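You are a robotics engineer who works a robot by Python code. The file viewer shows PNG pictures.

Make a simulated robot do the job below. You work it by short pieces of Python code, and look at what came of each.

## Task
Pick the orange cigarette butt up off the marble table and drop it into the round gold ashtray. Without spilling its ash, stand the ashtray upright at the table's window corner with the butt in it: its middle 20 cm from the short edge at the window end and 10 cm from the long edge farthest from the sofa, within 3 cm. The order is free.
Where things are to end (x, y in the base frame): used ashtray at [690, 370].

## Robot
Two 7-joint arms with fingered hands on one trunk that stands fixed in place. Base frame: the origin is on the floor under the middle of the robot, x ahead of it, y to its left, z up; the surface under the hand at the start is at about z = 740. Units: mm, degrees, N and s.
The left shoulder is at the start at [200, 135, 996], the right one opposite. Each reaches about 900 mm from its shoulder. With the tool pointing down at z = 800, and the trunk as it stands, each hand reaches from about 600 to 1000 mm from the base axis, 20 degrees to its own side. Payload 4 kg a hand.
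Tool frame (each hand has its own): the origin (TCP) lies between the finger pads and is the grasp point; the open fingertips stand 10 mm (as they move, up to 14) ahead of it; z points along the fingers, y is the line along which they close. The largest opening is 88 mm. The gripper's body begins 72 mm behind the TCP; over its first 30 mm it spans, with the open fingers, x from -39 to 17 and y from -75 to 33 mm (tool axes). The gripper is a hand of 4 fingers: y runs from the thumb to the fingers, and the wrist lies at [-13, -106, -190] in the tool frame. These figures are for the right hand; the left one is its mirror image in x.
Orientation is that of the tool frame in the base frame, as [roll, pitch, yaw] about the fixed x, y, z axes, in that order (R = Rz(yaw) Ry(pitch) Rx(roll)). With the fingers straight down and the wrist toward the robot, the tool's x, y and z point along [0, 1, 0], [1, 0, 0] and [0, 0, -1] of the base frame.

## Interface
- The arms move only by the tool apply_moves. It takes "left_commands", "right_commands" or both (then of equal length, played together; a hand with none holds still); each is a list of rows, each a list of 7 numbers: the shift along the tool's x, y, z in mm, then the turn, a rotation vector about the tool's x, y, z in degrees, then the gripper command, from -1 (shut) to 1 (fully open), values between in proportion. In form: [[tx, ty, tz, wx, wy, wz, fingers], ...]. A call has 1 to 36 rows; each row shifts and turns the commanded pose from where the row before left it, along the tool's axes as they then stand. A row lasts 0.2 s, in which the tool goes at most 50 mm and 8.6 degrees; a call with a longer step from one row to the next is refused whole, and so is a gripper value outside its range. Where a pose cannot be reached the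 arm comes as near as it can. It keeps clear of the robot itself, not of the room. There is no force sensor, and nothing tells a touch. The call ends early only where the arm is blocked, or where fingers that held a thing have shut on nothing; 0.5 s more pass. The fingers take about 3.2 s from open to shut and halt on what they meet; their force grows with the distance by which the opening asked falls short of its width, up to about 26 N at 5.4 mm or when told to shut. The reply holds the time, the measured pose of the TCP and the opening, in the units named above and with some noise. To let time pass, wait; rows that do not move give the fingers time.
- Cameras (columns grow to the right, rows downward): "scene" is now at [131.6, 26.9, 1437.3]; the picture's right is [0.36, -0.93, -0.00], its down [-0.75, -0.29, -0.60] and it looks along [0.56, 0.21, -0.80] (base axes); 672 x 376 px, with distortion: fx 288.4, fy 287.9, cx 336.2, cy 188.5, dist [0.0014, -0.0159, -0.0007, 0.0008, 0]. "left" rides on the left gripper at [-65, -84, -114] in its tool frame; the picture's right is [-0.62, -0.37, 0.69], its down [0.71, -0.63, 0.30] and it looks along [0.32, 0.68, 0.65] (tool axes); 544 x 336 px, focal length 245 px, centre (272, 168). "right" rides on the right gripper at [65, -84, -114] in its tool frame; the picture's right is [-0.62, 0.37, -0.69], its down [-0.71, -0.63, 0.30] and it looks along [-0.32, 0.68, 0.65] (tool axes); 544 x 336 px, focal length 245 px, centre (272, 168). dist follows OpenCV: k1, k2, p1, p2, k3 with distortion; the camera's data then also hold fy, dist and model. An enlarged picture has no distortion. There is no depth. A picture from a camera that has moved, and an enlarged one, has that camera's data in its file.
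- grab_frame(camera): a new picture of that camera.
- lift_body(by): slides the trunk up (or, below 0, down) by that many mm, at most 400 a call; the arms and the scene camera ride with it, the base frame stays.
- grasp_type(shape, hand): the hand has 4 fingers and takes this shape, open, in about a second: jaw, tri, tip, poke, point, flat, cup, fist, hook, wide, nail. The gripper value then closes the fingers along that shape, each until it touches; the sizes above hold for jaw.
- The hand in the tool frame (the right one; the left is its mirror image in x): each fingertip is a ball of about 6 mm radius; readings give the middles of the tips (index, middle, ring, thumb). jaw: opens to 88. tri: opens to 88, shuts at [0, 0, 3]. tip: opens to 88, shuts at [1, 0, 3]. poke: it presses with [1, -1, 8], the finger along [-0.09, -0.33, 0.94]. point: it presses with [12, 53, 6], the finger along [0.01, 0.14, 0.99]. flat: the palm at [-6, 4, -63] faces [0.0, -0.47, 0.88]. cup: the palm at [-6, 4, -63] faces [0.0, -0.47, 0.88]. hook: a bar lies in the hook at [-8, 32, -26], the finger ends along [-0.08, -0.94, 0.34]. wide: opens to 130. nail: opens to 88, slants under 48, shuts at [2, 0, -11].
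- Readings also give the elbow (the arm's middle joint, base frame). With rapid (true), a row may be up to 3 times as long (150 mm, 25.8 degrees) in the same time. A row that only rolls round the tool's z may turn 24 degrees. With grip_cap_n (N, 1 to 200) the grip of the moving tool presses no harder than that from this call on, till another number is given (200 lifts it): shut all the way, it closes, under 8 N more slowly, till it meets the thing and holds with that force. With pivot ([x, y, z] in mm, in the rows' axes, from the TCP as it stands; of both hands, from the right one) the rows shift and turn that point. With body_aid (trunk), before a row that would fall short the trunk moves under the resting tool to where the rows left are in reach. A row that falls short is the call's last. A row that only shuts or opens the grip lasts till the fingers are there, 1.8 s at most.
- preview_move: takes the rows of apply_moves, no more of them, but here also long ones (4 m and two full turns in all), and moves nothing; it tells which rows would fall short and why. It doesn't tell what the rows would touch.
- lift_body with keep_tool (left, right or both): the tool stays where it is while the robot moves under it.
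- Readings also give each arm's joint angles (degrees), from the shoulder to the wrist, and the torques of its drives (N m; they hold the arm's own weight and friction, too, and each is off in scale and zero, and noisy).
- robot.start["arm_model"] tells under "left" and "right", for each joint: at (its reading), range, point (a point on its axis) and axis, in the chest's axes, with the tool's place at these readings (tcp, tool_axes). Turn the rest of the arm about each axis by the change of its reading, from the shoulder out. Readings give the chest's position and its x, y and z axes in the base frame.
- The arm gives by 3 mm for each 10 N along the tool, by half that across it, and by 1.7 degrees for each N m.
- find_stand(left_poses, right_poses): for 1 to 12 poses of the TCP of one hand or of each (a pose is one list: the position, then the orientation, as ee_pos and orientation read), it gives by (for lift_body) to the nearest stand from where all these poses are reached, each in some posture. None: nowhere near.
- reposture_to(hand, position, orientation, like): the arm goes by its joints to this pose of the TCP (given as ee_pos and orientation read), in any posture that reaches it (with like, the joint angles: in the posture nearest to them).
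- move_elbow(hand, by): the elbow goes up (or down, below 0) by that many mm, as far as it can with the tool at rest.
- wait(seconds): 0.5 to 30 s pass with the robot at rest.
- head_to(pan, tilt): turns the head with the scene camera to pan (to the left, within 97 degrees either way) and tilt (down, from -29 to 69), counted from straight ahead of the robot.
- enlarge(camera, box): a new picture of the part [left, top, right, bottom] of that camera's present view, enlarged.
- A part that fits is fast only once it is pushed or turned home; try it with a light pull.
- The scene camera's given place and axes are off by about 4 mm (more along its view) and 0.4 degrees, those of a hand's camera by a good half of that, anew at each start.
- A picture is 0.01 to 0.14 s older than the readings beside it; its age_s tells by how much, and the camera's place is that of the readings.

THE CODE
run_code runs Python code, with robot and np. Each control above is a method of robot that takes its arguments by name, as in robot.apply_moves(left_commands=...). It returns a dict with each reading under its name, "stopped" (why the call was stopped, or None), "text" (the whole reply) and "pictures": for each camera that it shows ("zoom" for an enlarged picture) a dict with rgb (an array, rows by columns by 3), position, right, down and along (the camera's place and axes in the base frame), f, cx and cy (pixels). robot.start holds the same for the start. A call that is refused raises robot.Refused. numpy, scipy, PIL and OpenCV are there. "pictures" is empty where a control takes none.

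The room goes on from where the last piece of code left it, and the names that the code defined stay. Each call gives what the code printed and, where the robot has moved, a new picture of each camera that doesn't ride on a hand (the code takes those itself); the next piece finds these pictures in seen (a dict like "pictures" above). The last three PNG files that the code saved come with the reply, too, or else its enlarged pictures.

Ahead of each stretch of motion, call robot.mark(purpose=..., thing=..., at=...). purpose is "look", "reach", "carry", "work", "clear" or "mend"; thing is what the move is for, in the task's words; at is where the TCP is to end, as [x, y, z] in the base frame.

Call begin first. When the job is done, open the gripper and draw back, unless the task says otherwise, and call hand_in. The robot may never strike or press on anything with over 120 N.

Request:
begin()

```text
The code runs in /workdir/runs/start0.
time: 0.0
left_ee_pos: [535.2, 346.9, 1076.3]
left_orientation: [-179.9, 0.0, 90.0]
left_opening: 87.6
left_shape: jaw
left_fingertips: [[-5.1, 48.7, 2.1], [9.6, 49.4, 3.5], [22.8, 50.3, 0.5], [-0.1, -49.7, 1.4]]
left_joint angles: [39.8, -4.0, -4.6, 117.0, 36.2, 44.9, -65.6]
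left_joint torques: [0.19, -6.94, 0.2, -6.55, 0.33, -0.14, -0.02]
left_elbow: [208.0, 143.1, 1357.4]
right_ee_pos: [625.9, -122.1, 986.9]
right_orientation: [-179.9, 0.0, 90.1]
right_opening: 87.4
right_shape: jaw
right_fingertips: [[5.2, 49.2, 1.9], [-8.5, 49.8, 2.6], [-23.1, 48.8, 0.2], [-0.1, -49.5, 1.1]]
right_joint angles: [40.4, 3.1, 41.6, 127.9, -10.6, 13.0, 10.0]
right_joint torques: [-0.11, -6.22, 0.38, -5.41, 0.06, -0.55, 0.02]
right_elbow: [251.5, -145.6, 1354.7]
trunk travel left (down, up): [-451.0, 319.0]
chest position: [201.3, 0.7, 995.1]
chest axes: [[1.0, -0.0002, -0.0012], [0.0002, 1.0, -0.0001], [0.0012, 0.0001, 1.0]]
head pan, tilt: [20.9, 53.0]
at 0 s; pictures: scene
```

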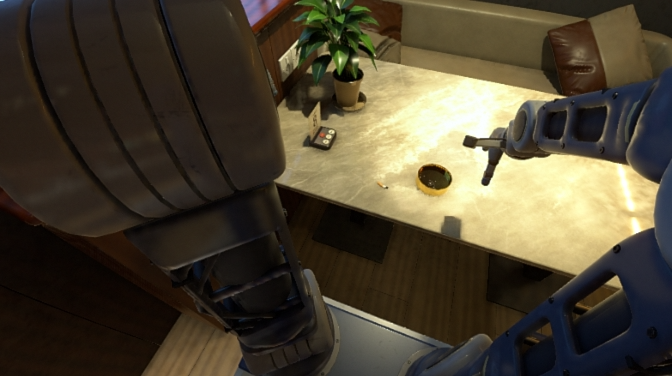

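```python
from PIL import Image
import pprint
S=robot.start
print(S.keys())
pprint.pprint(S['arm_model'])
p=S['pictures']['scene']; print({k:v for k,v in p.items() if k!='rgb'})
def save(p,name,sc=1):
    im=Image.fromarray(np.asarray(p['rgb']).astype('uint8'))
    if sc!=1: im=im.resize((im.width*sc,im.height*sc),Image.LANCZOS)
    im.save(name)
z1=robot.enlarge(camera='scene',box=[360,145,472,210])['pictures']['zoom']; save(z1,'a.png')
print({k:v for k,v in z1.items() if k!='rgb'}, z1['rgb'].shape)
l=robot.grab_frame(camera='left')['pictures']['left']; save(l,'b.png',2)
r=robot.grab_frame(camera='right')['pictures']['right']; save(r,'c.png',2)
```

```text
dict_keys(['stopped', 'text', 'time', 'left_ee_pos', 'left_orientation', 'left_opening', 'left_shape', 'left_fingertips', 'left_joint angles', 'left_joint torques', 'left_elbow', 'right_ee_pos', 'right_orientation', 'right_opening', 'right_shape', 'right_fingertips', 'right_joint angles', 'right_joint torques', 'right_elbow', 'trunk travel left (down, up)', 'chest position', 'chest axes', 'head pan, tilt', 'pictures', 'arm_model'])
{'left': {'at': [39.8, -3.98, -4.63, 116.97, 36.2, 44.87, -65.63],
          'axis': [[-0.0012, -0.0001, 1.0],
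                   [-0.6401, 0.7683, -0.0006],
                   [0.0545, 0.0446, -0.9975],
                   [-0.6998, 0.7143, -0.0063],
                   [-0.6595, -0.6427, 0.3899],
                   [-0.7268, 0.4128, -0.549],
                   [-0.6027, -0.0001, 0.7979]],
          'point': [[-1.0, 134.9, -149.5],
                    [-1.1, 134.9, 0.5],
                    [-7.0, 130.1, 108.4],
                    [5.6, 144.7, 362.6],
                    [83.2, 220.6, 356.8],
                    [226.5, 360.3, 272.1],
                    [268.7, 360.3, 216.2]],
          'range': [[-124.0, 124.0],
                    [-84.0, 118.0],
                    [-147.0, 147.0],
                    [2.0, 147.0],
                    [-164.0, 164.0],
                    [-115.0, 115.0],
                    [-172.0, 172.0]],
          'slides': [False, False, False, False, False, False, False],
          'tcp': [332.6, 347.7, 82.4],
          'tool_axes': [[0.0001, 1.0, 0.0002],
                        [1.0, -0.0001, 0.0011],
                        [0.0011, 0.0002, -1.0]]},
 'right': {'at': [40.35, 3.12, 41.58, 127.89, -10.58, 12.97, 10.02],
           'axis': [[0.0012, 0.0001, -1.0],
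                    [0.6475, 0.7621, 0.0008],
                    [0.0403, -0.0353, 0.9986],
                    [-0.0206, 0.9991, 0.0362],
                    [0.7637, 0.0391, -0.6444],
                    [-0.1388, 0.9848, -0.1047],
                    [0.6027, 0.0001, -0.7979]],
           'point': [[-1.0, -135.1, -149.5],
                     [-1.1, -135.1, 0.5],
                     [3.2, -138.9, 108.5],
                     [50.3, -147.0, 358.9],
                     [152.3, -143.6, 321.3],
                     [318.3, -135.1, 181.2],
                     [360.5, -135.1, 125.4]],
           'range': [[-124.0, 124.0],
                     [-84.0, 118.0],
                     [-147.0, 147.0],
                     [2.0, 147.0],
                     [-164.0, 164.0],
                     [-115.0, 115.0],
                     [-172.0, 172.0]],
           'slides': [False, False, False, False, False, False, False],
           'tcp': [424.4, -122.4, -8.5],
           'tool_axes': [[0.0001, 1.0, 0.0002],
                         [1.0, -0.0001, 0.0012],
                         [0.0012, 0.0002, -1.0]]}}
{'position': array([ 131.6,   26.9, 1437.3]), 'right': array([ 3.572e-01, -9.340e-01, -3.000e-04]), 'down': array([-0.7466, -0.2853, -0.601 ]), 'along': array([ 0.5613,  0.2149, -0.7993]), 'f': 288.4, 'cx': 336.2, 'cy': 188.5, 'fy': 287.9, 'dist': array([ 0.0014, -0.0159, -0.0007,  0.0008,  0.    ]), 'model': 'radial', 'age_s': 0.025}
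{'position': array([ 131.6,   26.9, 1437.3]), 'right': array([ 3.572e-01, -9.340e-01, -3.000e-04]), 'down': array([-0.7466, -0.2853, -0.601 ]), 'along': array([ 0.5613,  0.2149, -0.7993]), 'f': 1672.5, 'cx': -126.7, 'cy': 252.5, 'age_s': 0.025} (378, 672, 3)
at 0 s; pictures: a.png, b.png, c.png
```

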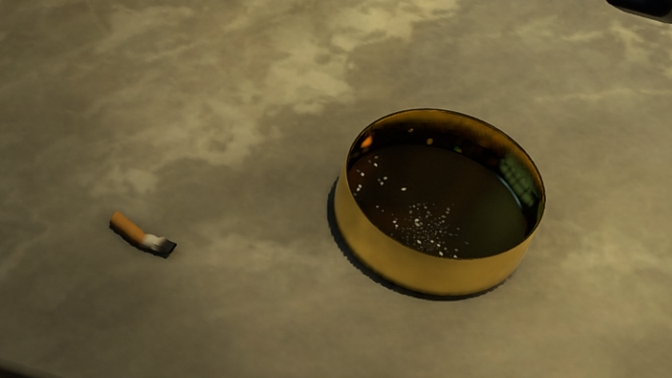

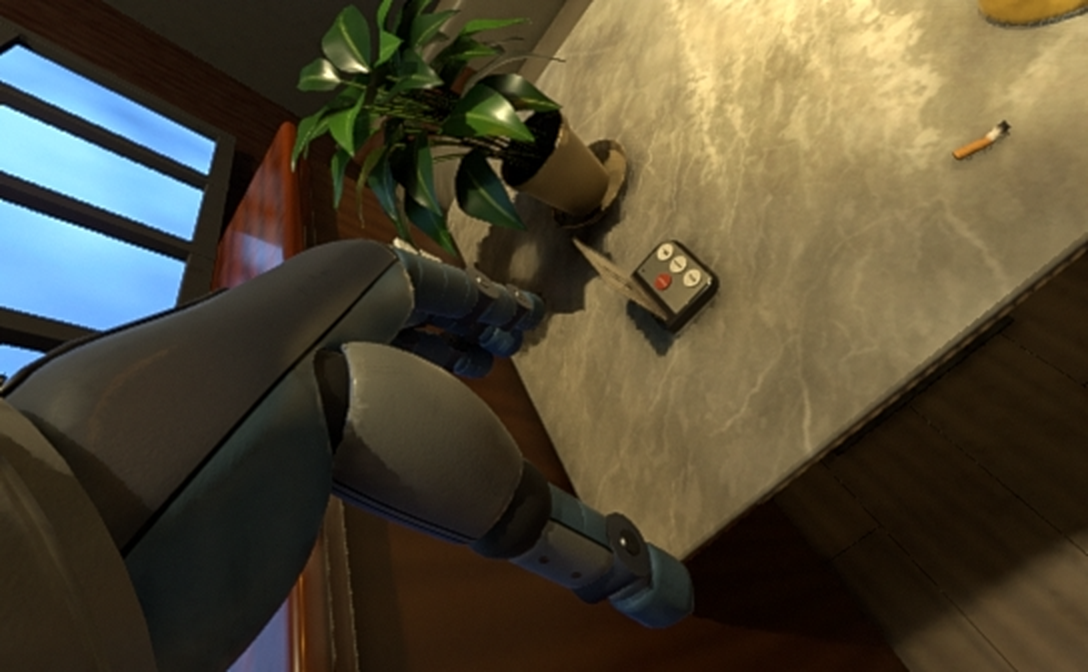

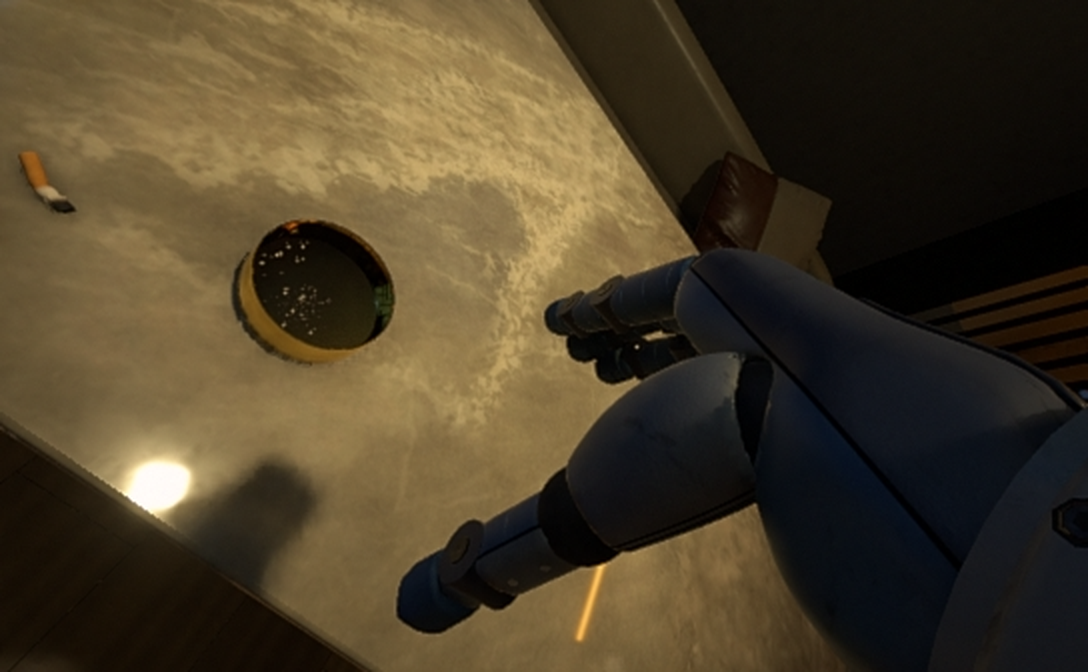

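```python
import cv2
def ray(p,u,v):
    if 'dist' in p and p.get('dist') is not None:
        K=np.array([[p['f'],0,p['cx']],[0,p.get('fy',p['f']),p['cy']],[0,0,1]])
        x,y=cv2.undistortPoints(np.array([[[u,v]]],float),K,np.array(p['dist'],float))[0,0]
    else:
        x=(u-p['cx'])/p['f'];y=(v-p['cy'])/p['f']
    d=np.array(p['right'])*x+np.array(p['down'])*y+np.array(p['along'])
    return np.array(p['position'],float),d/np.linalg.norm(d)
def onz(p,u,v,z):
    o,d=ray(p,u,v);return o+d*(z-o[2])/d[2]
def proj(p,X):
    d=np.array(X,float)-p['position'];z=d@p['along']
    return np.stack([p['cx']+p['f']*(d@p['right'])/z,p['cy']+p['f']*(d@p['down'])/z],-1)
def tri(rs):
    A=np.zeros((3,3));b=np.zeros(3)
    for o,d in rs:
        M=np.eye(3)-np.outer(d,d);A+=M;b+=M@o
    X=np.linalg.solve(A,b)
    return X,[np.linalg.norm(np.cross(X-o,d)) for o,d in rs]
np.set_printoptions(precision=1,suppress=True)
zl=robot.enlarge(camera='left',box=[445,42,535,98])['pictures']['zoom']; save(zl,'a.png')
zr=robot.enlarge(camera='right',box=[0,62,90,118])['pictures']['zoom']; save(zr,'b.png')
zr2=robot.enlarge(camera='right',box=[90,100,230,190])['pictures']['zoom']; save(zr2,'c.png')
for z in (zl,zr,zr2): print({k:v for k,v in z.items() if k!='rgb'}, z['rgb'].shape)
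```

```text
{'position': array([ 451. ,  283.4, 1190.1]), 'right': array([-0.4, -0.6, -0.7]), 'down': array([-0.6,  0.7, -0.3]), 'along': array([ 0.7,  0.3, -0.7]), 'f': 1470.7, 'cx': -1036.0, 'cy': 756.0, 'age_s': 0.019} (336, 544, 3)
{'position': array([ 543.4,  -57.8, 1100.1]), 'right': array([ 0.4, -0.6,  0.7]), 'down': array([-0.6, -0.7, -0.3]), 'along': array([ 0.7, -0.3, -0.7]), 'f': 1470.7, 'cx': 1632.0, 'cy': 636.0, 'age_s': 0.048} (336, 544, 3)
{'position': array([ 543.4,  -57.8, 1100.1]), 'right': array([ 0.4, -0.6,  0.7]), 'down': array([-0.6, -0.7, -0.3]), 'along': array([ 0.7, -0.3, -0.7]), 'f': 915.1, 'cx': 690.1, 'cy': 253.9, 'age_s': 0.048} (336, 544, 3)
at 0 s; pictures: a.png, b.png, c.png
```

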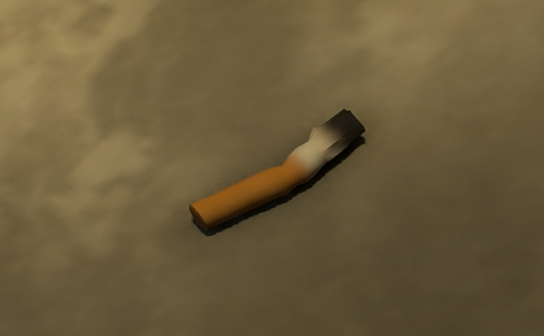

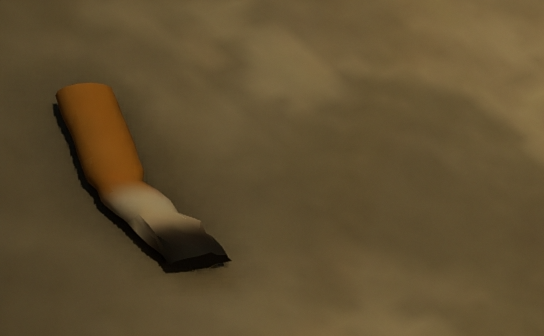

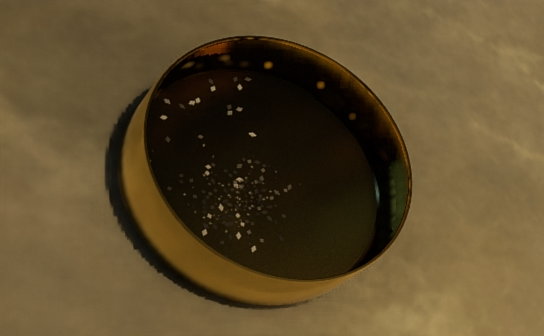

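```python
for n,a,b,c in [('end',(114,217),(197,217),(83,92)),('mid',(143,239),(298,170),(122,192)),('tip',(171,250),(355,121),(196,262))]:
    print(n,tri([ray(z1,*a),ray(zl,*b),ray(zr,*c)]), tri([ray(zl,*b),ray(zr,*c)]))
from scipy.optimize import least_squares
rimS=[(346,170),(352,145),(375,120),(420,108),(470,115),(510,138),(535,167),(546,200),(535,232),(505,252),(465,259),(420,251),(380,230),(355,200)]
rimR=[(145,130),(153,90),(185,55),(245,36),(300,45),(355,77),(395,125),(412,185),(400,235),(360,269),(305,281),(250,270),(195,236),(158,185)]
def res(q,sets):
    out=[]
    for p,pts in sets:
        for u,v in pts:
            X=onz(p,u,v,q[2]);out.append(np.hypot(X[0]-q[0],X[1]-q[1])-q[3])
    return out
f=least_squares(res,[700,0,770,45],args=([(z1,rimS),(zr2,rimR)],));print(f.x,np.round(f.fun,1))
for z in (760,765,770,775):
  for s in [(z1,rimS),(zr2,rimR)]:
    g=least_squares(lambda q:res([q[0],q[1],z,q[2]],[s]),[700,0,45]);print(z,g.x,np.abs(g.fun).max())
P0=S['pictures']['scene']
print('edge',[onz(P0,u,v,740) for u,v in [(277,183),(400,220),(575,274)]])
print('edge l',[onz(l,u/2,v/2,740) for u,v in [(690,555),(900,392),(1088,238),(578,495),(510,357)]])
print('buttons',[onz(l,u/2,v/2,745) for u,v in [(675,332),(720,285),(672,240),(632,280)]])
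print('pot',[onz(l,u/2,v/2,740) for u,v in [(580,228),(628,180),(610,140)]])
z2=robot.enlarge(camera='scene',box=[260,70,450,220])['pictures']['zoom']; save(z2,'a.png')
z3=robot.enlarge(camera='left',box=[250,90,450,290])['pictures']['zoom']; save(z3,'b.png')
```

```text
end (array([686.6, 104.3, 748.6]), [np.float64(3.889743480091548), np.float64(1.2604092368239992), np.float64(3.1317718457929935)]) (array([686.7, 105. , 752.3]), [np.float64(0.7757309955134647), np.float64(0.77573099551375)])
mid (array([676.8,  85.9, 749.6]), [np.float64(3.513840426356209), np.float64(1.037749101276094), np.float64(3.0969725189433994)]) (array([676.9,  86.5, 753.2]), [np.float64(1.002236637371025), np.float64(1.0022366373709086)])
tip (array([676.3,  70.5, 748.3]), [np.float64(3.7438123455761847), np.float64(1.3738800484429763), np.float64(3.0936385204879424)]) (array([676.4,  71.2, 752.3]), [np.float64(0.8482506638450378), np.float64(0.8482506638450974)])
[757.5 -51.2 762.1  51.6] [-2.5 -3.4 -3.2 -2.9 -1.6 -1.3 -0.2  1.8  2.7  2.1  1.6  0.7  0.  -1.7
  1.2  2.6  3.   3.5  3.1  1.9  0.9  0.  -0.5 -2.  -2.3 -2.  -1.1 -0.3]
760 [757.7 -53.7  51.1] 0.7183676050878276
760 [760.4 -48.9  52.4] 0.8616276864766235
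765 [753.1 -53.1  50.7] 0.7130644358959088
765 [757.2 -49.   51.7] 0.8489604172805727
770 [748.5 -52.5  50.3] 0.707761262843178
770 [754.  -49.2  50.9] 0.8362931440680867
775 [743.9 -51.9  49.9] 0.7024580910323976
775 [750.8 -49.3  50.1] 0.8236258744552245
edge [array([576.1, 391.7, 740. ]), array([581.8,   8.5, 740. ]), array([ 583.7, -435.3,  740. ])]
edge l [array([582.7, 490.5, 740. ]), array([580.1, 266.6, 740. ]), array([582.4, 115.9, 740. ]), array([705.6, 571.3, 740. ]), array([946.1, 571.7, 740. ])]
buttons [array([764.2, 364.2, 745. ]), array([765.2, 297. , 745. ]), array([857.9, 295.8, 745. ]), array([862.6, 361.4, 745. ])]
pot [array([1010.7,  368.1,  740. ]), array([996.1, 276.5, 740. ]), array([1086.3,  250.3,  740. ])]
at 0 s; pictures: a.png, b.png
```

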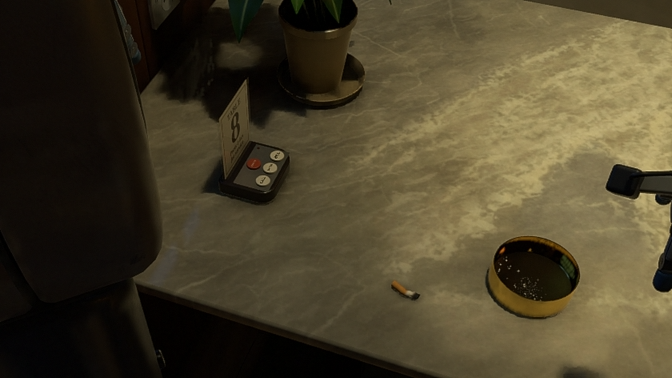

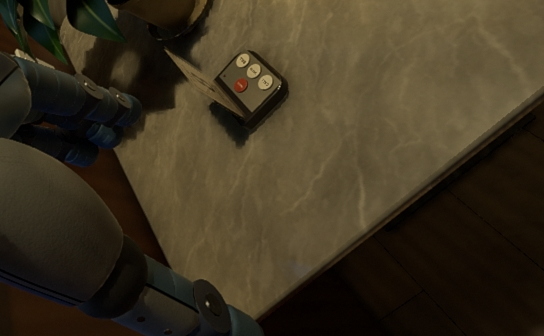

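```python
from scipy.spatial.transform import Rotation as Ro, Slerp
def Rof(o): return Ro.from_euler('xyz',o,degrees=True)
def Rh(h): return Rof([180,0,90+h])
def rows_from(p0,R0,poses):
    rows=[];p=np.array(p0,float);R=R0
    for q,Q,g in poses:
        t=R.inv().apply(np.array(q,float)-p);w=(R.inv()*Q).as_rotvec(degrees=True)
        rows.append([*map(float,t),*map(float,w),float(g)]);p=np.array(q,float);R=Q
    return rows
cur=S
for h in (-25,-35):
    poses=[([680,92,830],Rh(-24),0),([680,92,740],Rh(-24),0),([680,92,810],Rh(-24),0),([750,-50,810],Rh(h),0),([750,-50,755],Rh(h),0),([750,-50,800],Rh(h),0),([690,200,800],Rh(5),0),([690,370,800],Rh(35),0),([690,370,755],Rh(35),0),([690,370,900],Rh(35),0)]
    r_=robot.preview_move(left_commands=rows_from(S['left_ee_pos'],Rof(S['left_orientation']),poses))
    print(r_['text'])
```

```text
every row is in reach
left fingertips at the last pose, as now bent (base frame): [[732.0, 395.0, 899.0], [725.0, 407.0, 898.0], [717.0, 418.0, 901.0], [648.0, 342.0, 900.0]]
every row is in reach
left fingertips at the last pose, as now bent (base frame): [[732.0, 395.0, 899.0], [725.0, 407.0, 898.0], [717.0, 418.0, 901.0], [648.0, 342.0, 900.0]]
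at 0 s; pictures: scene
```

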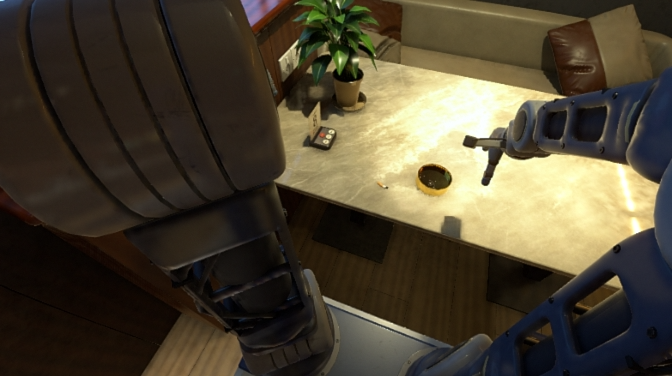

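```python
def state(r,h='left'): return np.array(r[h+'_ee_pos'],float),Rof(r[h+'_orientation'])
def ease(n):
    t=np.arange(1,n+1)/n; return t*t*(3-2*t)
def line(p0,R0,p1,R1,g0,g1,n):
    sl=Slerp([0,1],Ro.concatenate([R0,R1]));p0=np.array(p0,float);p1=np.array(p1,float)
    return [(p0+(p1-p0)*s,sl(s),g0+(g1-g0)*(i+1)/n) for i,s in enumerate(ease(n))]
def show(r):
    for k in ('stopped','time','left_ee_pos','left_orientation','left_opening','left_shape','left_fingertips','left_joint angles','left_joint torques','left_elbow','chest position'):
        print(k,r.get(k))
    p,R=state(r);print('tips base',p+R.apply(np.array(r['left_fingertips'])))
robot.mark(purpose='reach',thing='orange cigarette butt',at=[680,92,790])
cur=robot.grasp_type(shape='nail',hand='left');show(cur)
p,R=state(cur)
G=-1+2*20/88
poses=line(p,R,[680,92,790],Rh(-24),1,G,14)
cur=robot.apply_moves(left_commands=rows_from(p,R,poses));show(cur)
print(cur['text'])
l2=robot.grab_frame(camera='left')['pictures']['left']; save(l2,'b.png',2)
r2=robot.grab_frame(camera='right')['pictures']['right']; save(r2,'c.png',2)
```

```text
stopped None
time 0.9
left_ee_pos [535.4, 346.8, 1076.4]
left_orientation [-179.9, 0.0, 90.0]
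left_opening 88.0
left_shape nail
left_fingertips [[0.0, 48.8, 2.1], [8.7, -3.1, -35.2], [21.2, -6.9, -41.8], [-0.1, -49.7, 1.4]]
left_joint angles [39.8, -4.0, -4.6, 116.9, 36.1, 44.9, -65.5]
left_joint torques [0.09, -7.07, 0.14, -6.44, 0.35, -0.13, -0.03]
left_elbow [208.0, 143.1, 1357.4]
chest position [201.3, 0.7, 995.1]
tips base [[ 584.2  346.8 1074.2]
 [ 532.4  355.5 1111.6]
 [ 528.6  368.  1118.2]
 [ 485.7  346.7 1075.1]]
stopped None
time 4.9
left_ee_pos [679.2, 91.9, 792.5]
left_orientation [-180.0, -0.1, 66.2]
left_opening 19.0
left_shape nail
left_fingertips [[-1.7, 15.2, -10.2], [7.8, -3.5, -40.1], [20.3, -5.8, -46.4], [-1.7, -16.7, -11.6]]
left_joint angles [0.3, 35.3, -1.8, 124.0, 130.2, 20.9, -152.5]
left_joint torques [0.56, -15.57, 0.41, -3.48, -0.01, 0.38, 0.01]
left_elbow [438.4, 136.5, 1265.9]
chest position [201.6, 0.6, 995.5]
tips base [[692.4  84.2 802.7]
 [679.1 100.4 832.6]
 [682.1 112.7 838.9]
 [663.2  97.1 804.1]]
time: 4.9
left_ee_pos: [679.2, 91.9, 792.5]
left_orientation: [-180.0, -0.1, 66.2]
left_opening: 19.0
left_shape: nail
left_fingertips: [[-1.7, 15.2, -10.2], [7.8, -3.5, -40.1], [20.3, -5.8, -46.4], [-1.7, -16.7, -11.6]]
left_joint angles: [0.3, 35.3, -1.8, 124.0, 130.2, 20.9, -152.5]
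left_joint torques: [0.56, -15.57, 0.41, -3.48, -0.01, 0.38, 0.01]
left_elbow: [438.4, 136.5, 1265.9]
right_ee_pos: [625.9, -121.8, 987.1]
right_orientation: [-179.9, 0.0, 90.1]
right_opening: 87.7
right_shape: jaw
right_fingertips: [[5.2, 49.2, 1.9], [-8.5, 49.8, 2.6], [-23.1, 48.8, 0.2], [-0.1, -49.5, 1.1]]
right_joint angles: [40.2, 3.1, 41.5, 127.9, -10.8, 13.0, 10.3]
right_joint torques: [-0.23, -6.13, 0.32, -5.33, 0.03, -0.55, 0.04]
right_elbow: [251.5, -145.6, 1354.7]
left joints allow a turn about the tool's z of: [200.0, -40.0]
trunk travel left (down, up): [-451.0, 319.0]
chest position: [201.6, 0.6, 995.5]
chest axes: [[1.0, 0.0, -0.0014], [0.0, 1.0, 0.0], [0.0014, 0.0, 1.0]]
head pan, tilt: [20.9, 53.0]
at 5 s; pictures: scene, b.png, c.png
```

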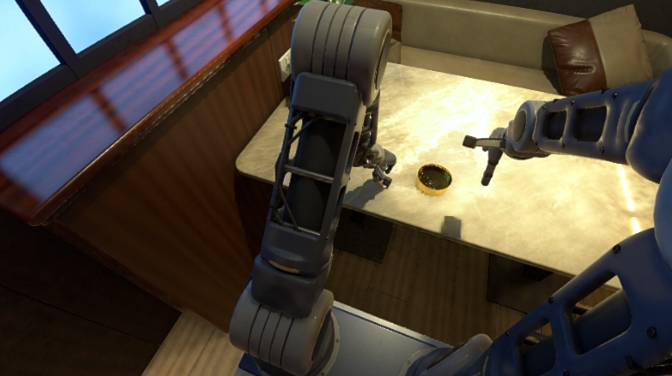

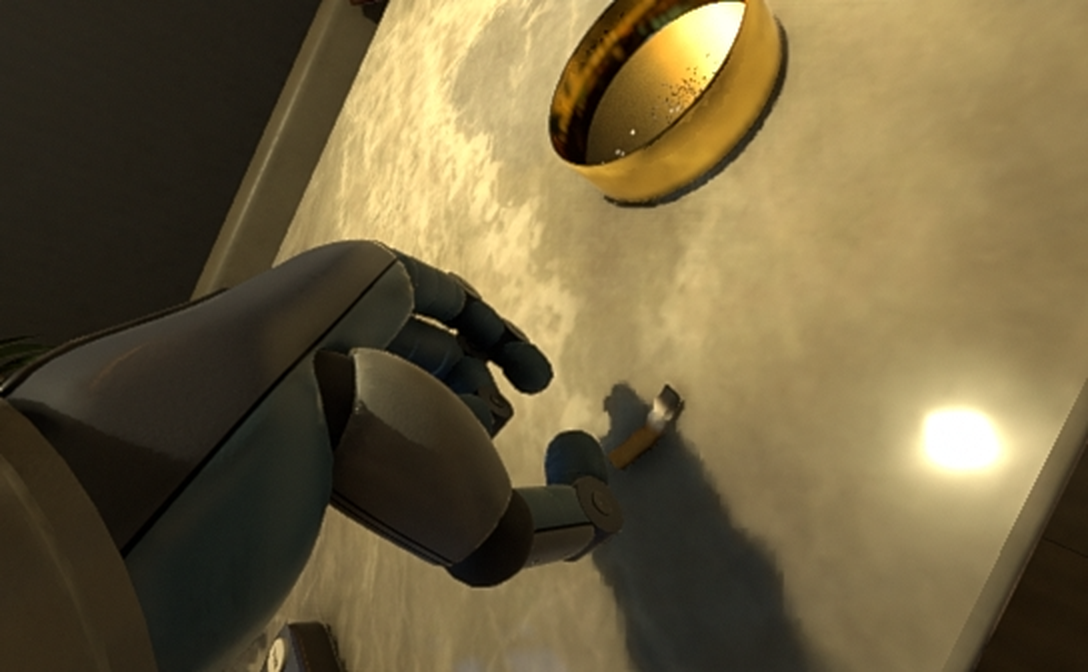

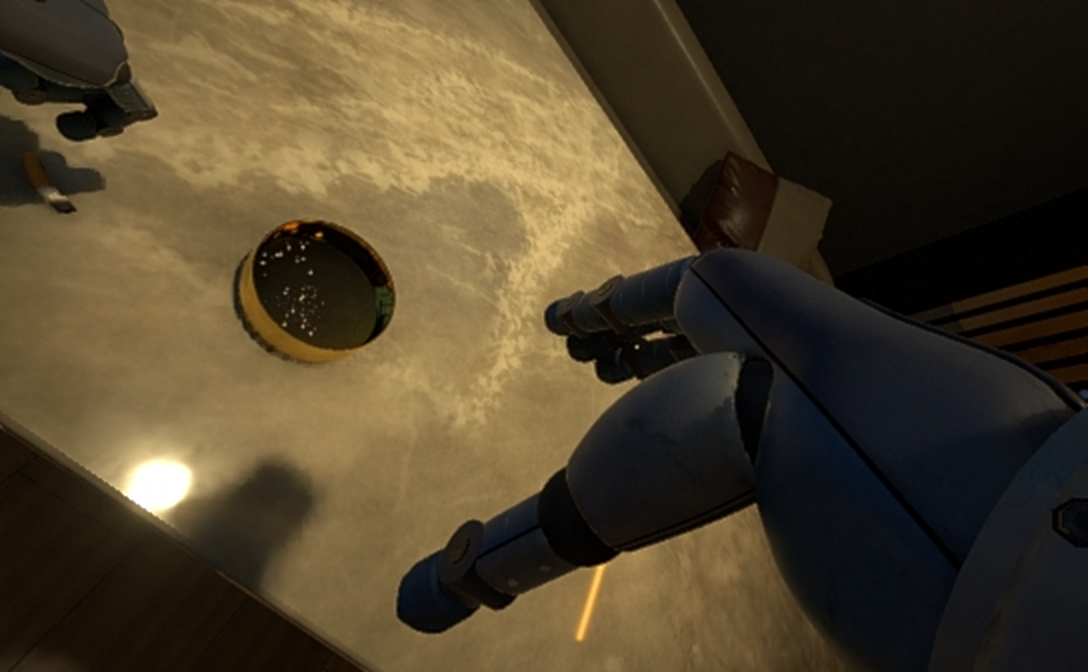

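```python
def saveg(p,name,sc=2,g=0.6):
    a=(np.asarray(p['rgb'])/255.)**g*255
    im=Image.fromarray(a.astype('uint8'));im=im.resize((im.width*sc,im.height*sc),Image.LANCZOS);im.save(name)
e=robot.enlarge(camera='left',box=[240,165,360,240]);zl2=e['pictures']['zoom']; saveg(zl2,'a.png')
print(e['text'])
zr3=robot.enlarge(camera='right',box=[0,35,120,110])['pictures']['zoom']; saveg(zr3,'b.png')
zl3=robot.enlarge(camera='left',box=[245,0,425,111])['pictures']['zoom']; saveg(zl3,'c.png')
print(zl2['position'],l2['position'])
```

```text
4.48 times; it has an f, cx and cy of its own
[576.5  66.8 905.8] [576.5  66.8 905.8]
at 5 s; pictures: a.png, b.png, c.png
```

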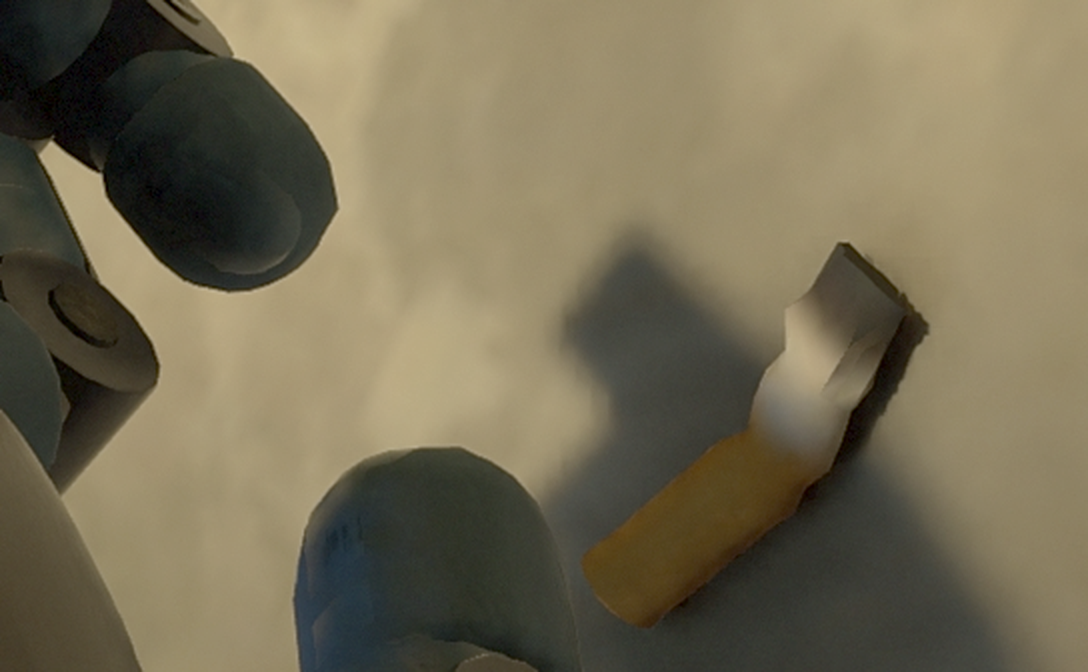

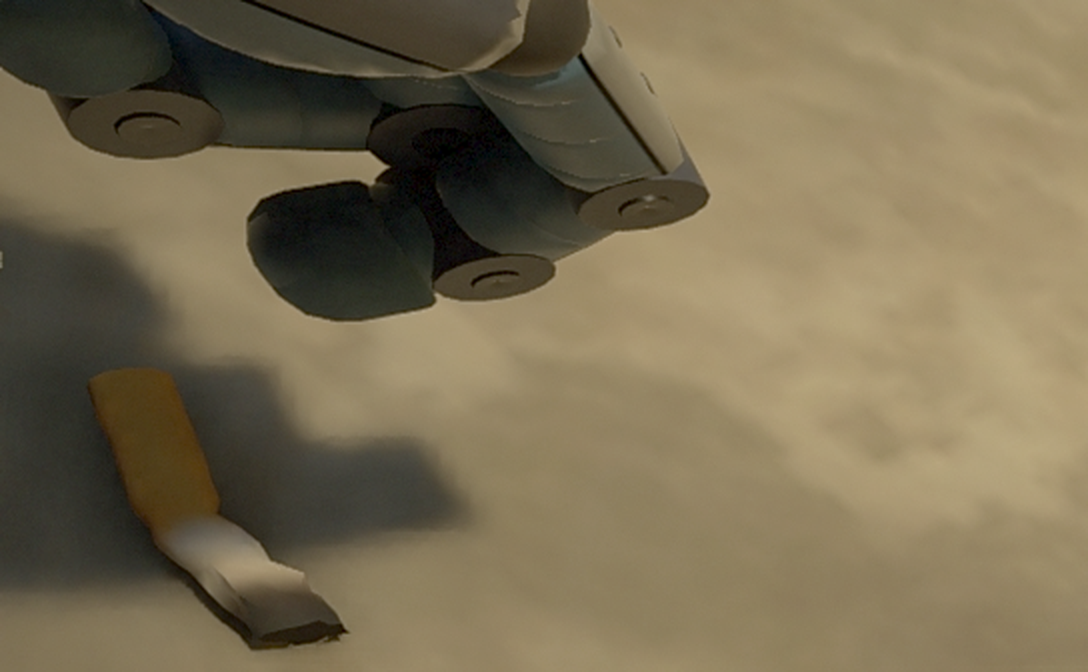

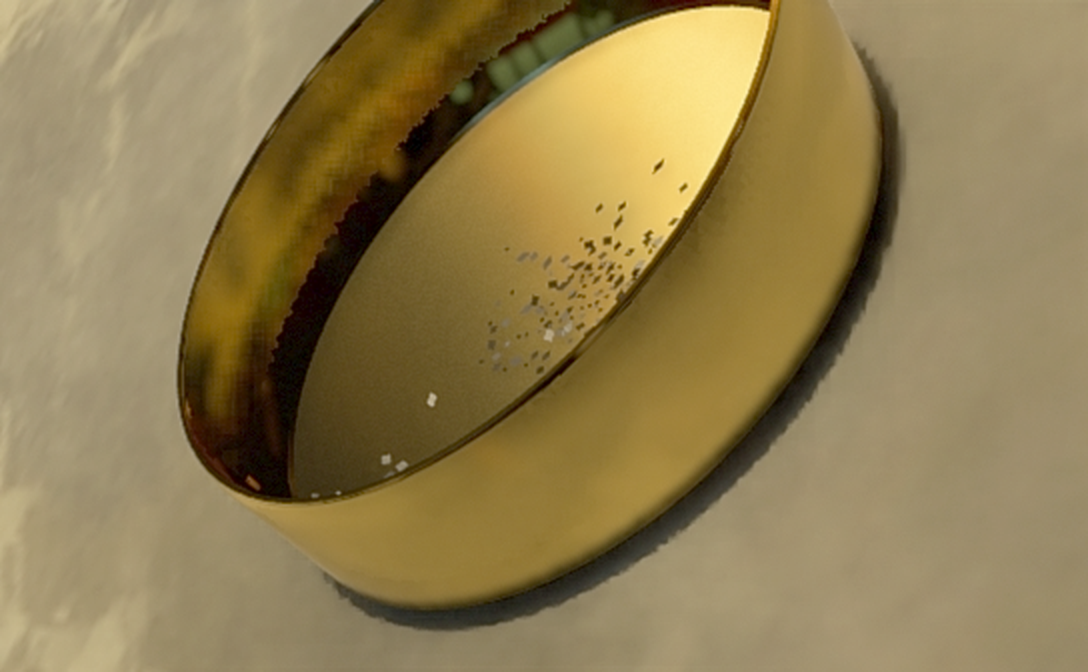

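```python
for n,a,b,c,d in [('end',(114,217),(197,217),(83,92),(615,595)),('mid',(143,239),(298,170),(122,192),(788,448)),('tip',(171,250),(355,121),(196,262),(876,278))]:
    d=(d[0]/2,d[1]/2)
    print(n,'LL',tri([ray(zl,*b),ray(zl2,*d)]),'LR',tri([ray(zl2,*d),ray(zr,*c)]),'LS',tri([ray(zl2,*d),ray(z1,*a)]))
    print([onz(zl2,*d,z) for z in (744,748,752)])
p,R=state(cur);T=p+R.apply(np.array(cur['left_fingertips']))
print(proj(zl2,T)*2,proj(zr3,T)*2)
rimL=np.array([(375,2),(290,100),(220,225),(180,350),(185,430),(225,482),(290,502),(400,476),(520,400),(620,305),(710,190),(765,70)])/2
f=least_squares(res,[700,0,770,45],args=([(zl3,rimL),(zr2,rimR)],));print(f.x,np.round(f.fun,1))
f=least_squares(res,[700,0,770,45],args=([(zl3,rimL),(z1,rimS)],));print(f.x,np.round(f.fun,1))
botL=np.array([(350,590),(430,610),(520,592),(620,543),(720,462),(800,365),(860,250),(882,150)])/2
for z in (765,770,775,780):
    g=least_squares(lambda q:res([q[0],q[1],z,q[2]],[(zl3,rimL)]),[700,0,45]);print(z,g.x,np.abs(g.fun).max())
for z in (740,744,748):
    g=least_squares(lambda q:res([q[0],q[1],z,q[2]],[(zl3,botL)]),[750,-50,45]);print(z,g.x,np.abs(g.fun).max())
```

```text
end LL (array([687.6, 103.9, 749.9]), [np.float64(0.37769200590575763), np.float64(0.3776920059057453)]) LR (array([686.3, 103.8, 753.5]), [np.float64(0.9913182111486736), np.float64(0.9913182111486022)]) LS (array([694.2, 105.3, 737.2]), [np.float64(2.7116400363772604), np.float64(2.7116400363771898)])
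[array([692.3, 105.3, 744. ]), array([689.4, 104.3, 748. ]), array([686.5, 103.4, 752. ])]
mid LL (array([677.3,  85.5, 751.2]), [np.float64(0.5021348062541944), np.float64(0.5021348062542026)]) LR (array([676.7,  85.6, 754.4]), [np.float64(0.912423965270597), np.float64(0.9124239652706412)]) LS (array([704.7,  89.2, 709.5]), [np.float64(1.319384059751157), np.float64(1.3193840597511894)])
[array([682.6,  86.3, 744. ]), array([680. ,  85.8, 748. ]), array([677.4,  85.3, 752. ])]
tip LL (array([677.1,  70. , 750.4]), [np.float64(0.5646704826590883), np.float64(0.5646704826591754)]) LR (array([675.9,  70.2, 754.2]), [np.float64(0.7129942142748024), np.float64(0.7129942142745491)]) LS (array([711.5,  71.6, 698. ]), [np.float64(0.7565376920998511), np.float64(0.7565376920997579)])
[array([681.9,  70. , 744. ]), array([679.3,  69.9, 748. ]), array([676.7,  69.9, 752. ])]
[[ 242.3  216. ]
 [-112.7  425.6]
 [-316.4  580.1]
 [ 411.8  574.2]] [[ 351.4  278.8]
 [  83.4   11.9]
 [  -8.  -153.4]
 [ -52.3  263. ]]
[748.3 -50.1 777.4  49.4] [ 0.3  0.1 -1.6 -1.1 -1.2 -1.7 -1.4 -0.8 -0.4  0.2  1.5  1.7  0.3  1.2
  1.3  1.7  1.5  0.8  0.5  0.5  0.6 -0.7 -1.  -1.  -0.8 -0.6]
[739.7 -50.4 781.5  49.3] [-1.8 -0.   0.4  2.2  2.5  1.8  1.2  0.1 -1.3 -2.2 -2.5 -3.6 -0.2 -1.1
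 -1.1 -1.6 -1.1 -1.4 -0.8  1.1  2.   1.8  1.9  1.7  1.6  0.4]
765 [763.7 -63.1  54.4] 0.6745747576660293
770 [757.1 -58.5  52.4] 0.6506196886672981
775 [750.4 -53.9  50.5] 0.6266645539511941
780 [743.8 -49.3  48.6] 0.6027095249309511
740 [755.5 -57.   52.6] 0.13024914726622683
744 [751.2 -54.   51.3] 0.12710682567514908
748 [746.9 -51.   50.1] 0.12396450648007118
at 5 s; pictures: none, as the robot has not moved
```

```python
robot.mark(purpose='reach',thing='orange cigarette butt',at=[682,92,742])
p,R=state(cur)
cur=robot.apply_moves(left_commands=rows_from(p,R,line(p,R,[681.6,92,750],R,G,G,5)));show(cur)
zl4=robot.enlarge(camera='left',box=[225,160,345,250])['pictures']['zoom']; saveg(zl4,'a.png')
zr4=robot.enlarge(camera='right',box=[0,55,120,130])['pictures']['zoom']; saveg(zr4,'b.png')
zs4=robot.enlarge(camera='scene',box=[330,150,442,215])['pictures']['zoom']; saveg(zs4,'c.png')
```

```text
stopped None
time 6.2
left_ee_pos [681.1, 93.0, 746.6]
left_orientation [-180.0, -0.1, 66.1]
left_opening 19.1
left_shape nail
left_fingertips [[-1.7, 15.2, -10.2], [7.8, -3.5, -40.1], [20.3, -5.8, -46.4], [-1.7, -16.7, -11.6]]
left_joint angles [-7.9, 42.9, -11.7, 122.9, 133.6, 29.4, -152.9]
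left_joint torques [0.47, -16.92, -0.62, -3.13, 0.18, 0.52, -0.07]
left_elbow [469.4, 105.7, 1234.9]
chest position [202.2, -0.6, 995.0]
tips base [[694.3  85.3 756.8]
 [681.  101.5 786.7]
 [684.  113.8 793. ]
 [665.1  98.2 758.2]]
at 6 s; pictures: scene, a.png, b.png, c.png
```

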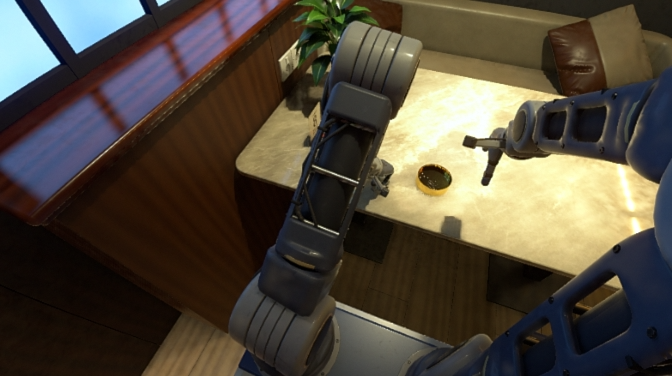

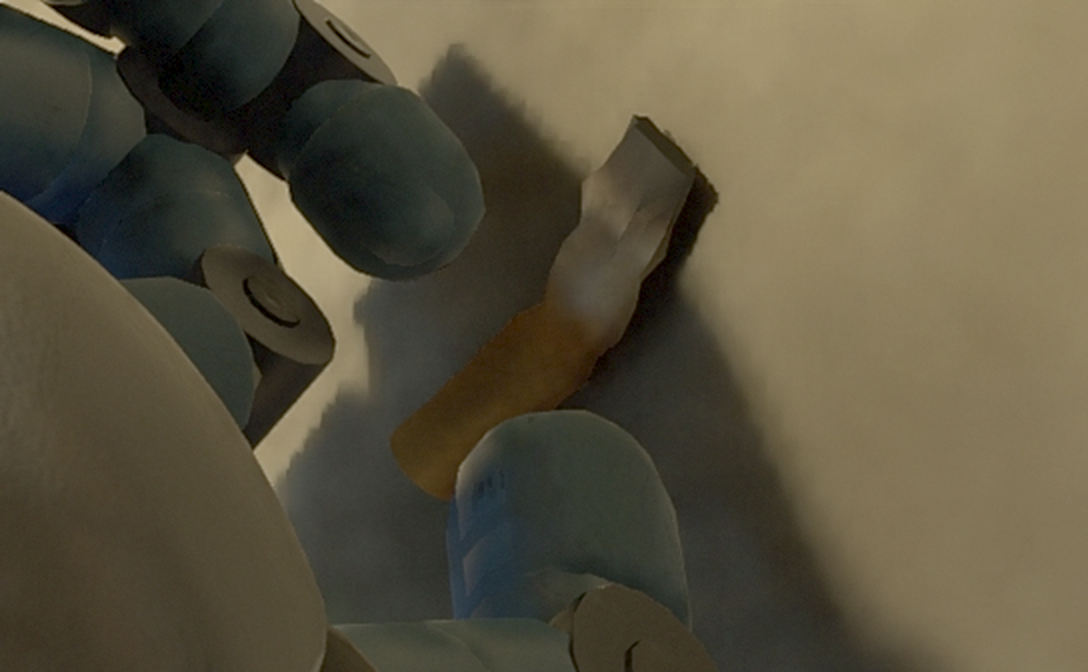

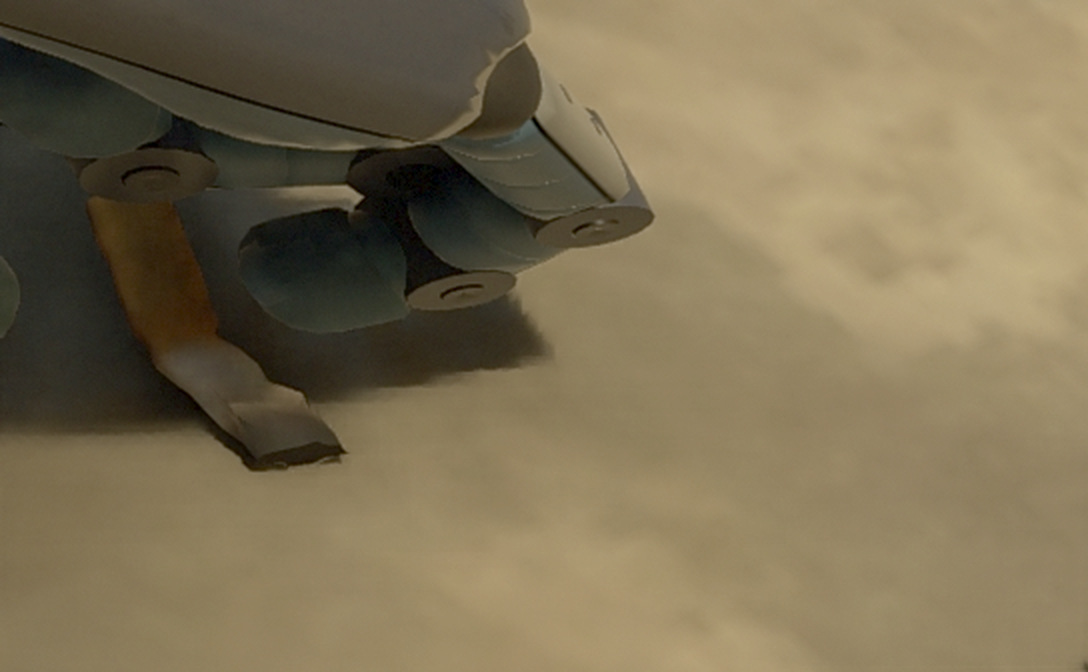

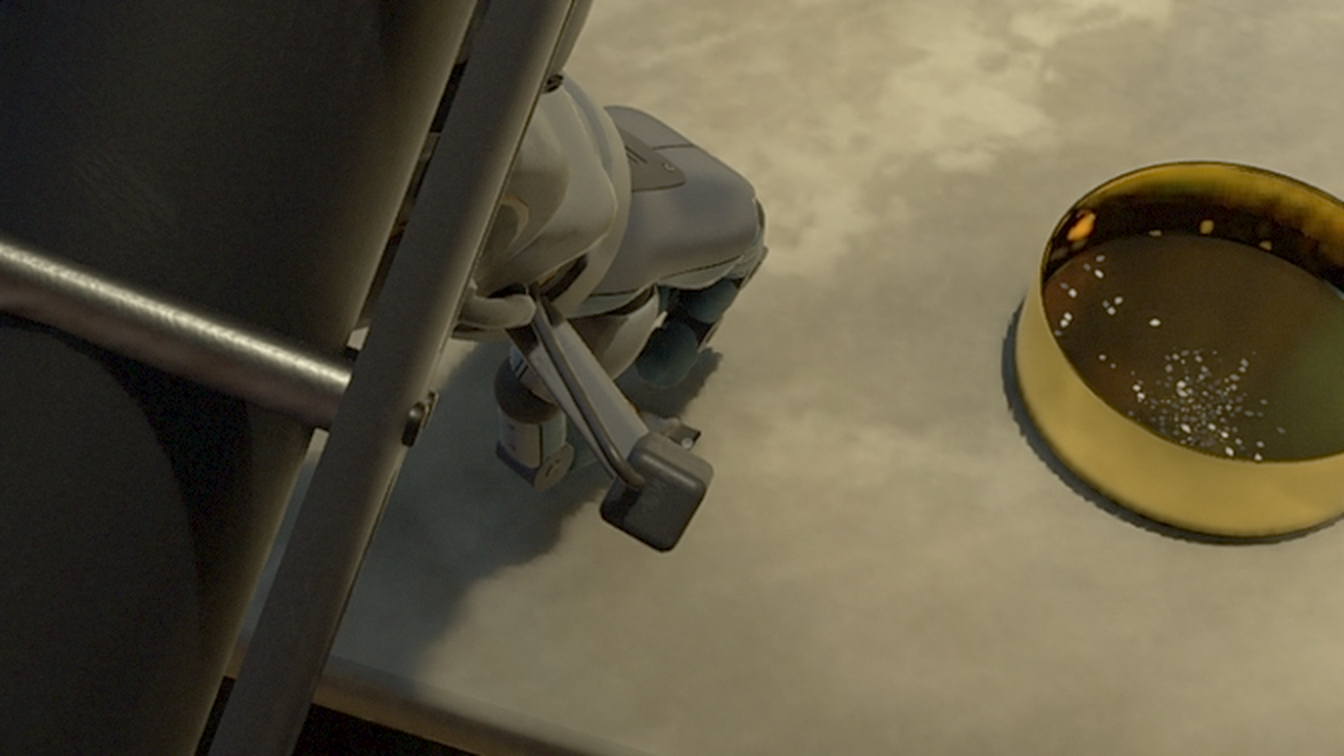

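```python
for n,b,c,d,e in [('end',(197,217),(83,92),(615,595),(425,468)),('mid',(298,170),(122,192),(788,448),(582,322)),('tip',(355,121),(196,262),(876,278),(668,145)),('corner',(346,110),(230,260),(840,243),(635,116))]:
    d=(d[0]/2,d[1]/2);e=(e[0]/2,e[1]/2)
    print(n,'L0L4',tri([ray(zl,*b),ray(zl4,*e)]),'L2L4',tri([ray(zl2,*d),ray(zl4,*e)]),'L4R',tri([ray(zl4,*e),ray(zr,*c)]))
p,R=state(cur);T=p+R.apply(np.array(cur['left_fingertips']))
print(proj(zl4,T)*2,proj(zr4,T)*2)
print(zl4['position'],p+R.apply([-65,-84,-114]), R.inv().apply(zl4['position']-p))
```

```text
end L0L4 (array([687.2, 104.1, 750.4]), [np.float64(0.2467548490006727), np.float64(0.2467548490004968)]) L2L4 (array([688. , 104. , 749.9]), [np.float64(0.1572756128770803), np.float64(0.1572756128770727)]) L4R (array([687.8, 104.9, 750.8]), [np.float64(1.0186006830685699), np.float64(1.0186006830686363)])
mid L0L4 (array([676.5,  86. , 752.1]), [np.float64(0.14286526139489), np.float64(0.14286526139493996)]) L2L4 (array([678.8,  85.9, 749.7]), [np.float64(0.3729736521073489), np.float64(0.37297365210731576)]) L4R (array([678.3,  86.8, 751.1]), [np.float64(0.8723114316485288), np.float64(0.8723114316486076)])
tip L0L4 (array([676.4,  70.4, 751.3]), [np.float64(0.42709836496696607), np.float64(0.42709836496704057)]) L2L4 (array([677.8,  70.1, 750.3]), [np.float64(0.16423840138165158), np.float64(0.16423840138164236)]) L4R (array([676.8,  70.8, 752.2]), [np.float64(0.7842504513672075), np.float64(0.7842504513673069)])
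corner L0L4 (array([679.4,  69.4, 753. ]), [np.float64(0.45155461314957057), np.float64(0.4515546131493943)]) L2L4 (array([681.9,  68.9, 750.9]), [np.float64(0.3316967025514278), np.float64(0.3316967025514374)]) L4R (array([682. ,  69.5, 751.1]), [np.float64(0.3497658810011503), np.float64(0.3497658810010889)])
[[417.  222.2]
 [126.4 396.3]
 [-41.4 523.9]
 [558.9 518.8]] [[333.5 292.7]
 [ 96.5  85.1]
 [ 17.5 -52.7]
 [-23.7 297. ]]
[578.1  68.  861.4] [577.9  67.4 860.5] [ -64.4  -84.  -114.9]
at 6 s; pictures: none, as the robot has not moved
```

```python
cur=robot.apply_moves(left_commands=[[0,1.8,3.5,0,0,0,G],[0,0.7,2.5,0,0,0,G]]);show(cur)
zl5=robot.enlarge(camera='left',box=[225,160,345,250])['pictures']['zoom']; saveg(zl5,'a.png')
zr5=robot.enlarge(camera='right',box=[0,55,120,130])['pictures']['zoom']; saveg(zr5,'b.png')
```

```text
stopped None
time 7.0
left_ee_pos [681.9, 91.6, 741.8]
left_orientation [-179.9, -0.1, 66.1]
left_opening 19.1
left_shape nail
left_fingertips [[-1.7, 15.2, -10.2], [7.8, -3.5, -40.1], [20.3, -5.8, -46.4], [-1.7, -16.7, -11.6]]
left_joint angles [-9.6, 44.0, -13.4, 122.3, 133.4, 30.3, -151.6]
left_joint torques [-0.03, -16.84, -1.1, -3.03, 0.07, 0.55, -0.01]
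left_elbow [476.0, 97.9, 1229.5]
chest position [201.7, -0.9, 994.8]
tips base [[695.1  83.9 752. ]
 [681.9 100.1 781.9]
 [684.9 112.4 788.2]
 [666.   96.8 753.4]]
at 7 s; pictures: scene, a.png, b.png
```

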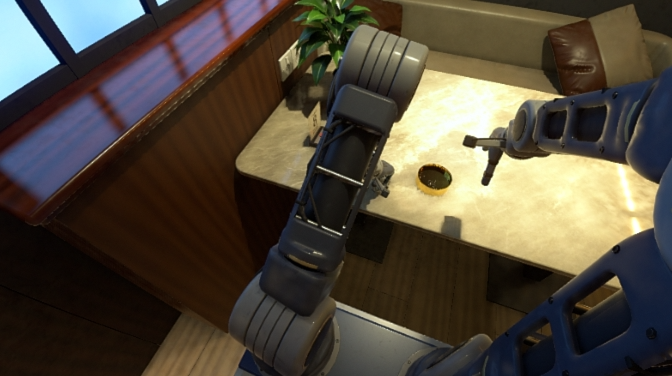

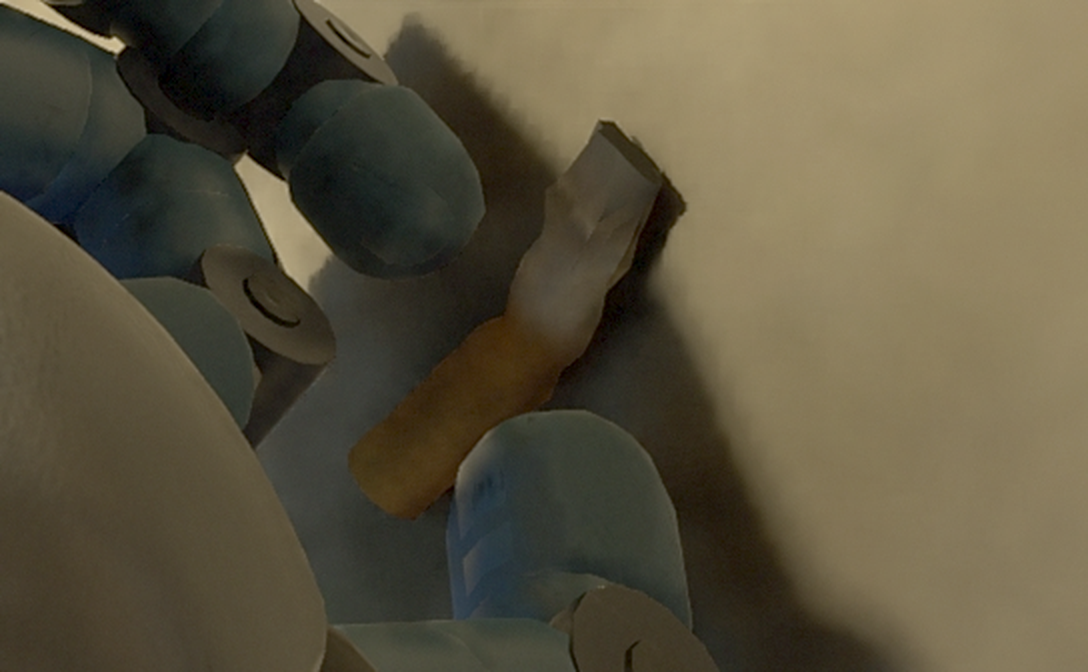

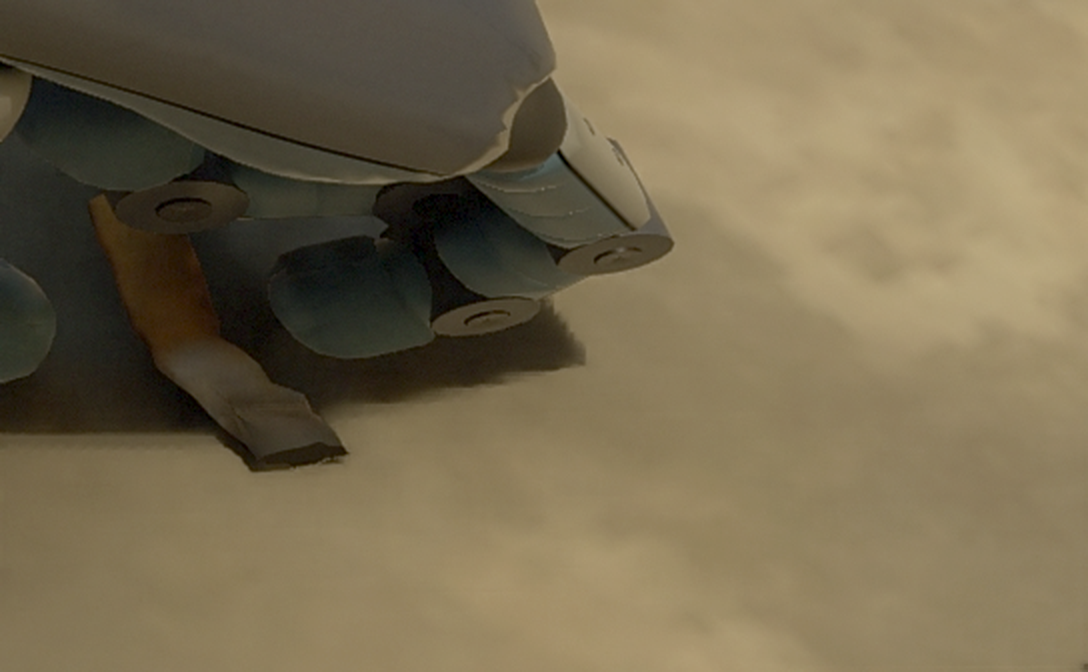

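```python
cur=robot.apply_moves(left_commands=[[0,0,2.5,0,0,0,G]]);show(cur)
zl5=robot.enlarge(camera='left',box=[225,160,345,250])['pictures']['zoom']; saveg(zl5,'a.png')
zr5=robot.enlarge(camera='right',box=[0,55,120,130])['pictures']['zoom']; saveg(zr5,'b.png')
```

```text
stopped None
time 7.5
left_ee_pos [684.2, 91.4, 739.5]
left_orientation [-179.9, -0.1, 66.2]
left_opening 19.1
left_shape nail
left_fingertips [[-1.7, 15.2, -10.2], [7.8, -3.5, -40.1], [20.3, -5.8, -46.4], [-1.7, -16.7, -11.6]]
left_joint angles [-9.6, 44.4, -13.4, 122.1, 133.6, 30.5, -151.7]
left_joint torques [-0.22, -16.17, -0.88, -3.2, 0.18, 0.55, -0.04]
left_elbow [474.6, 98.7, 1228.2]
chest position [201.7, -0.9, 994.9]
tips base [[697.4  83.7 749.7]
 [684.2  99.9 779.6]
 [687.1 112.2 785.9]
 [668.2  96.6 751.1]]
at 8 s; pictures: scene, a.png, b.png
```

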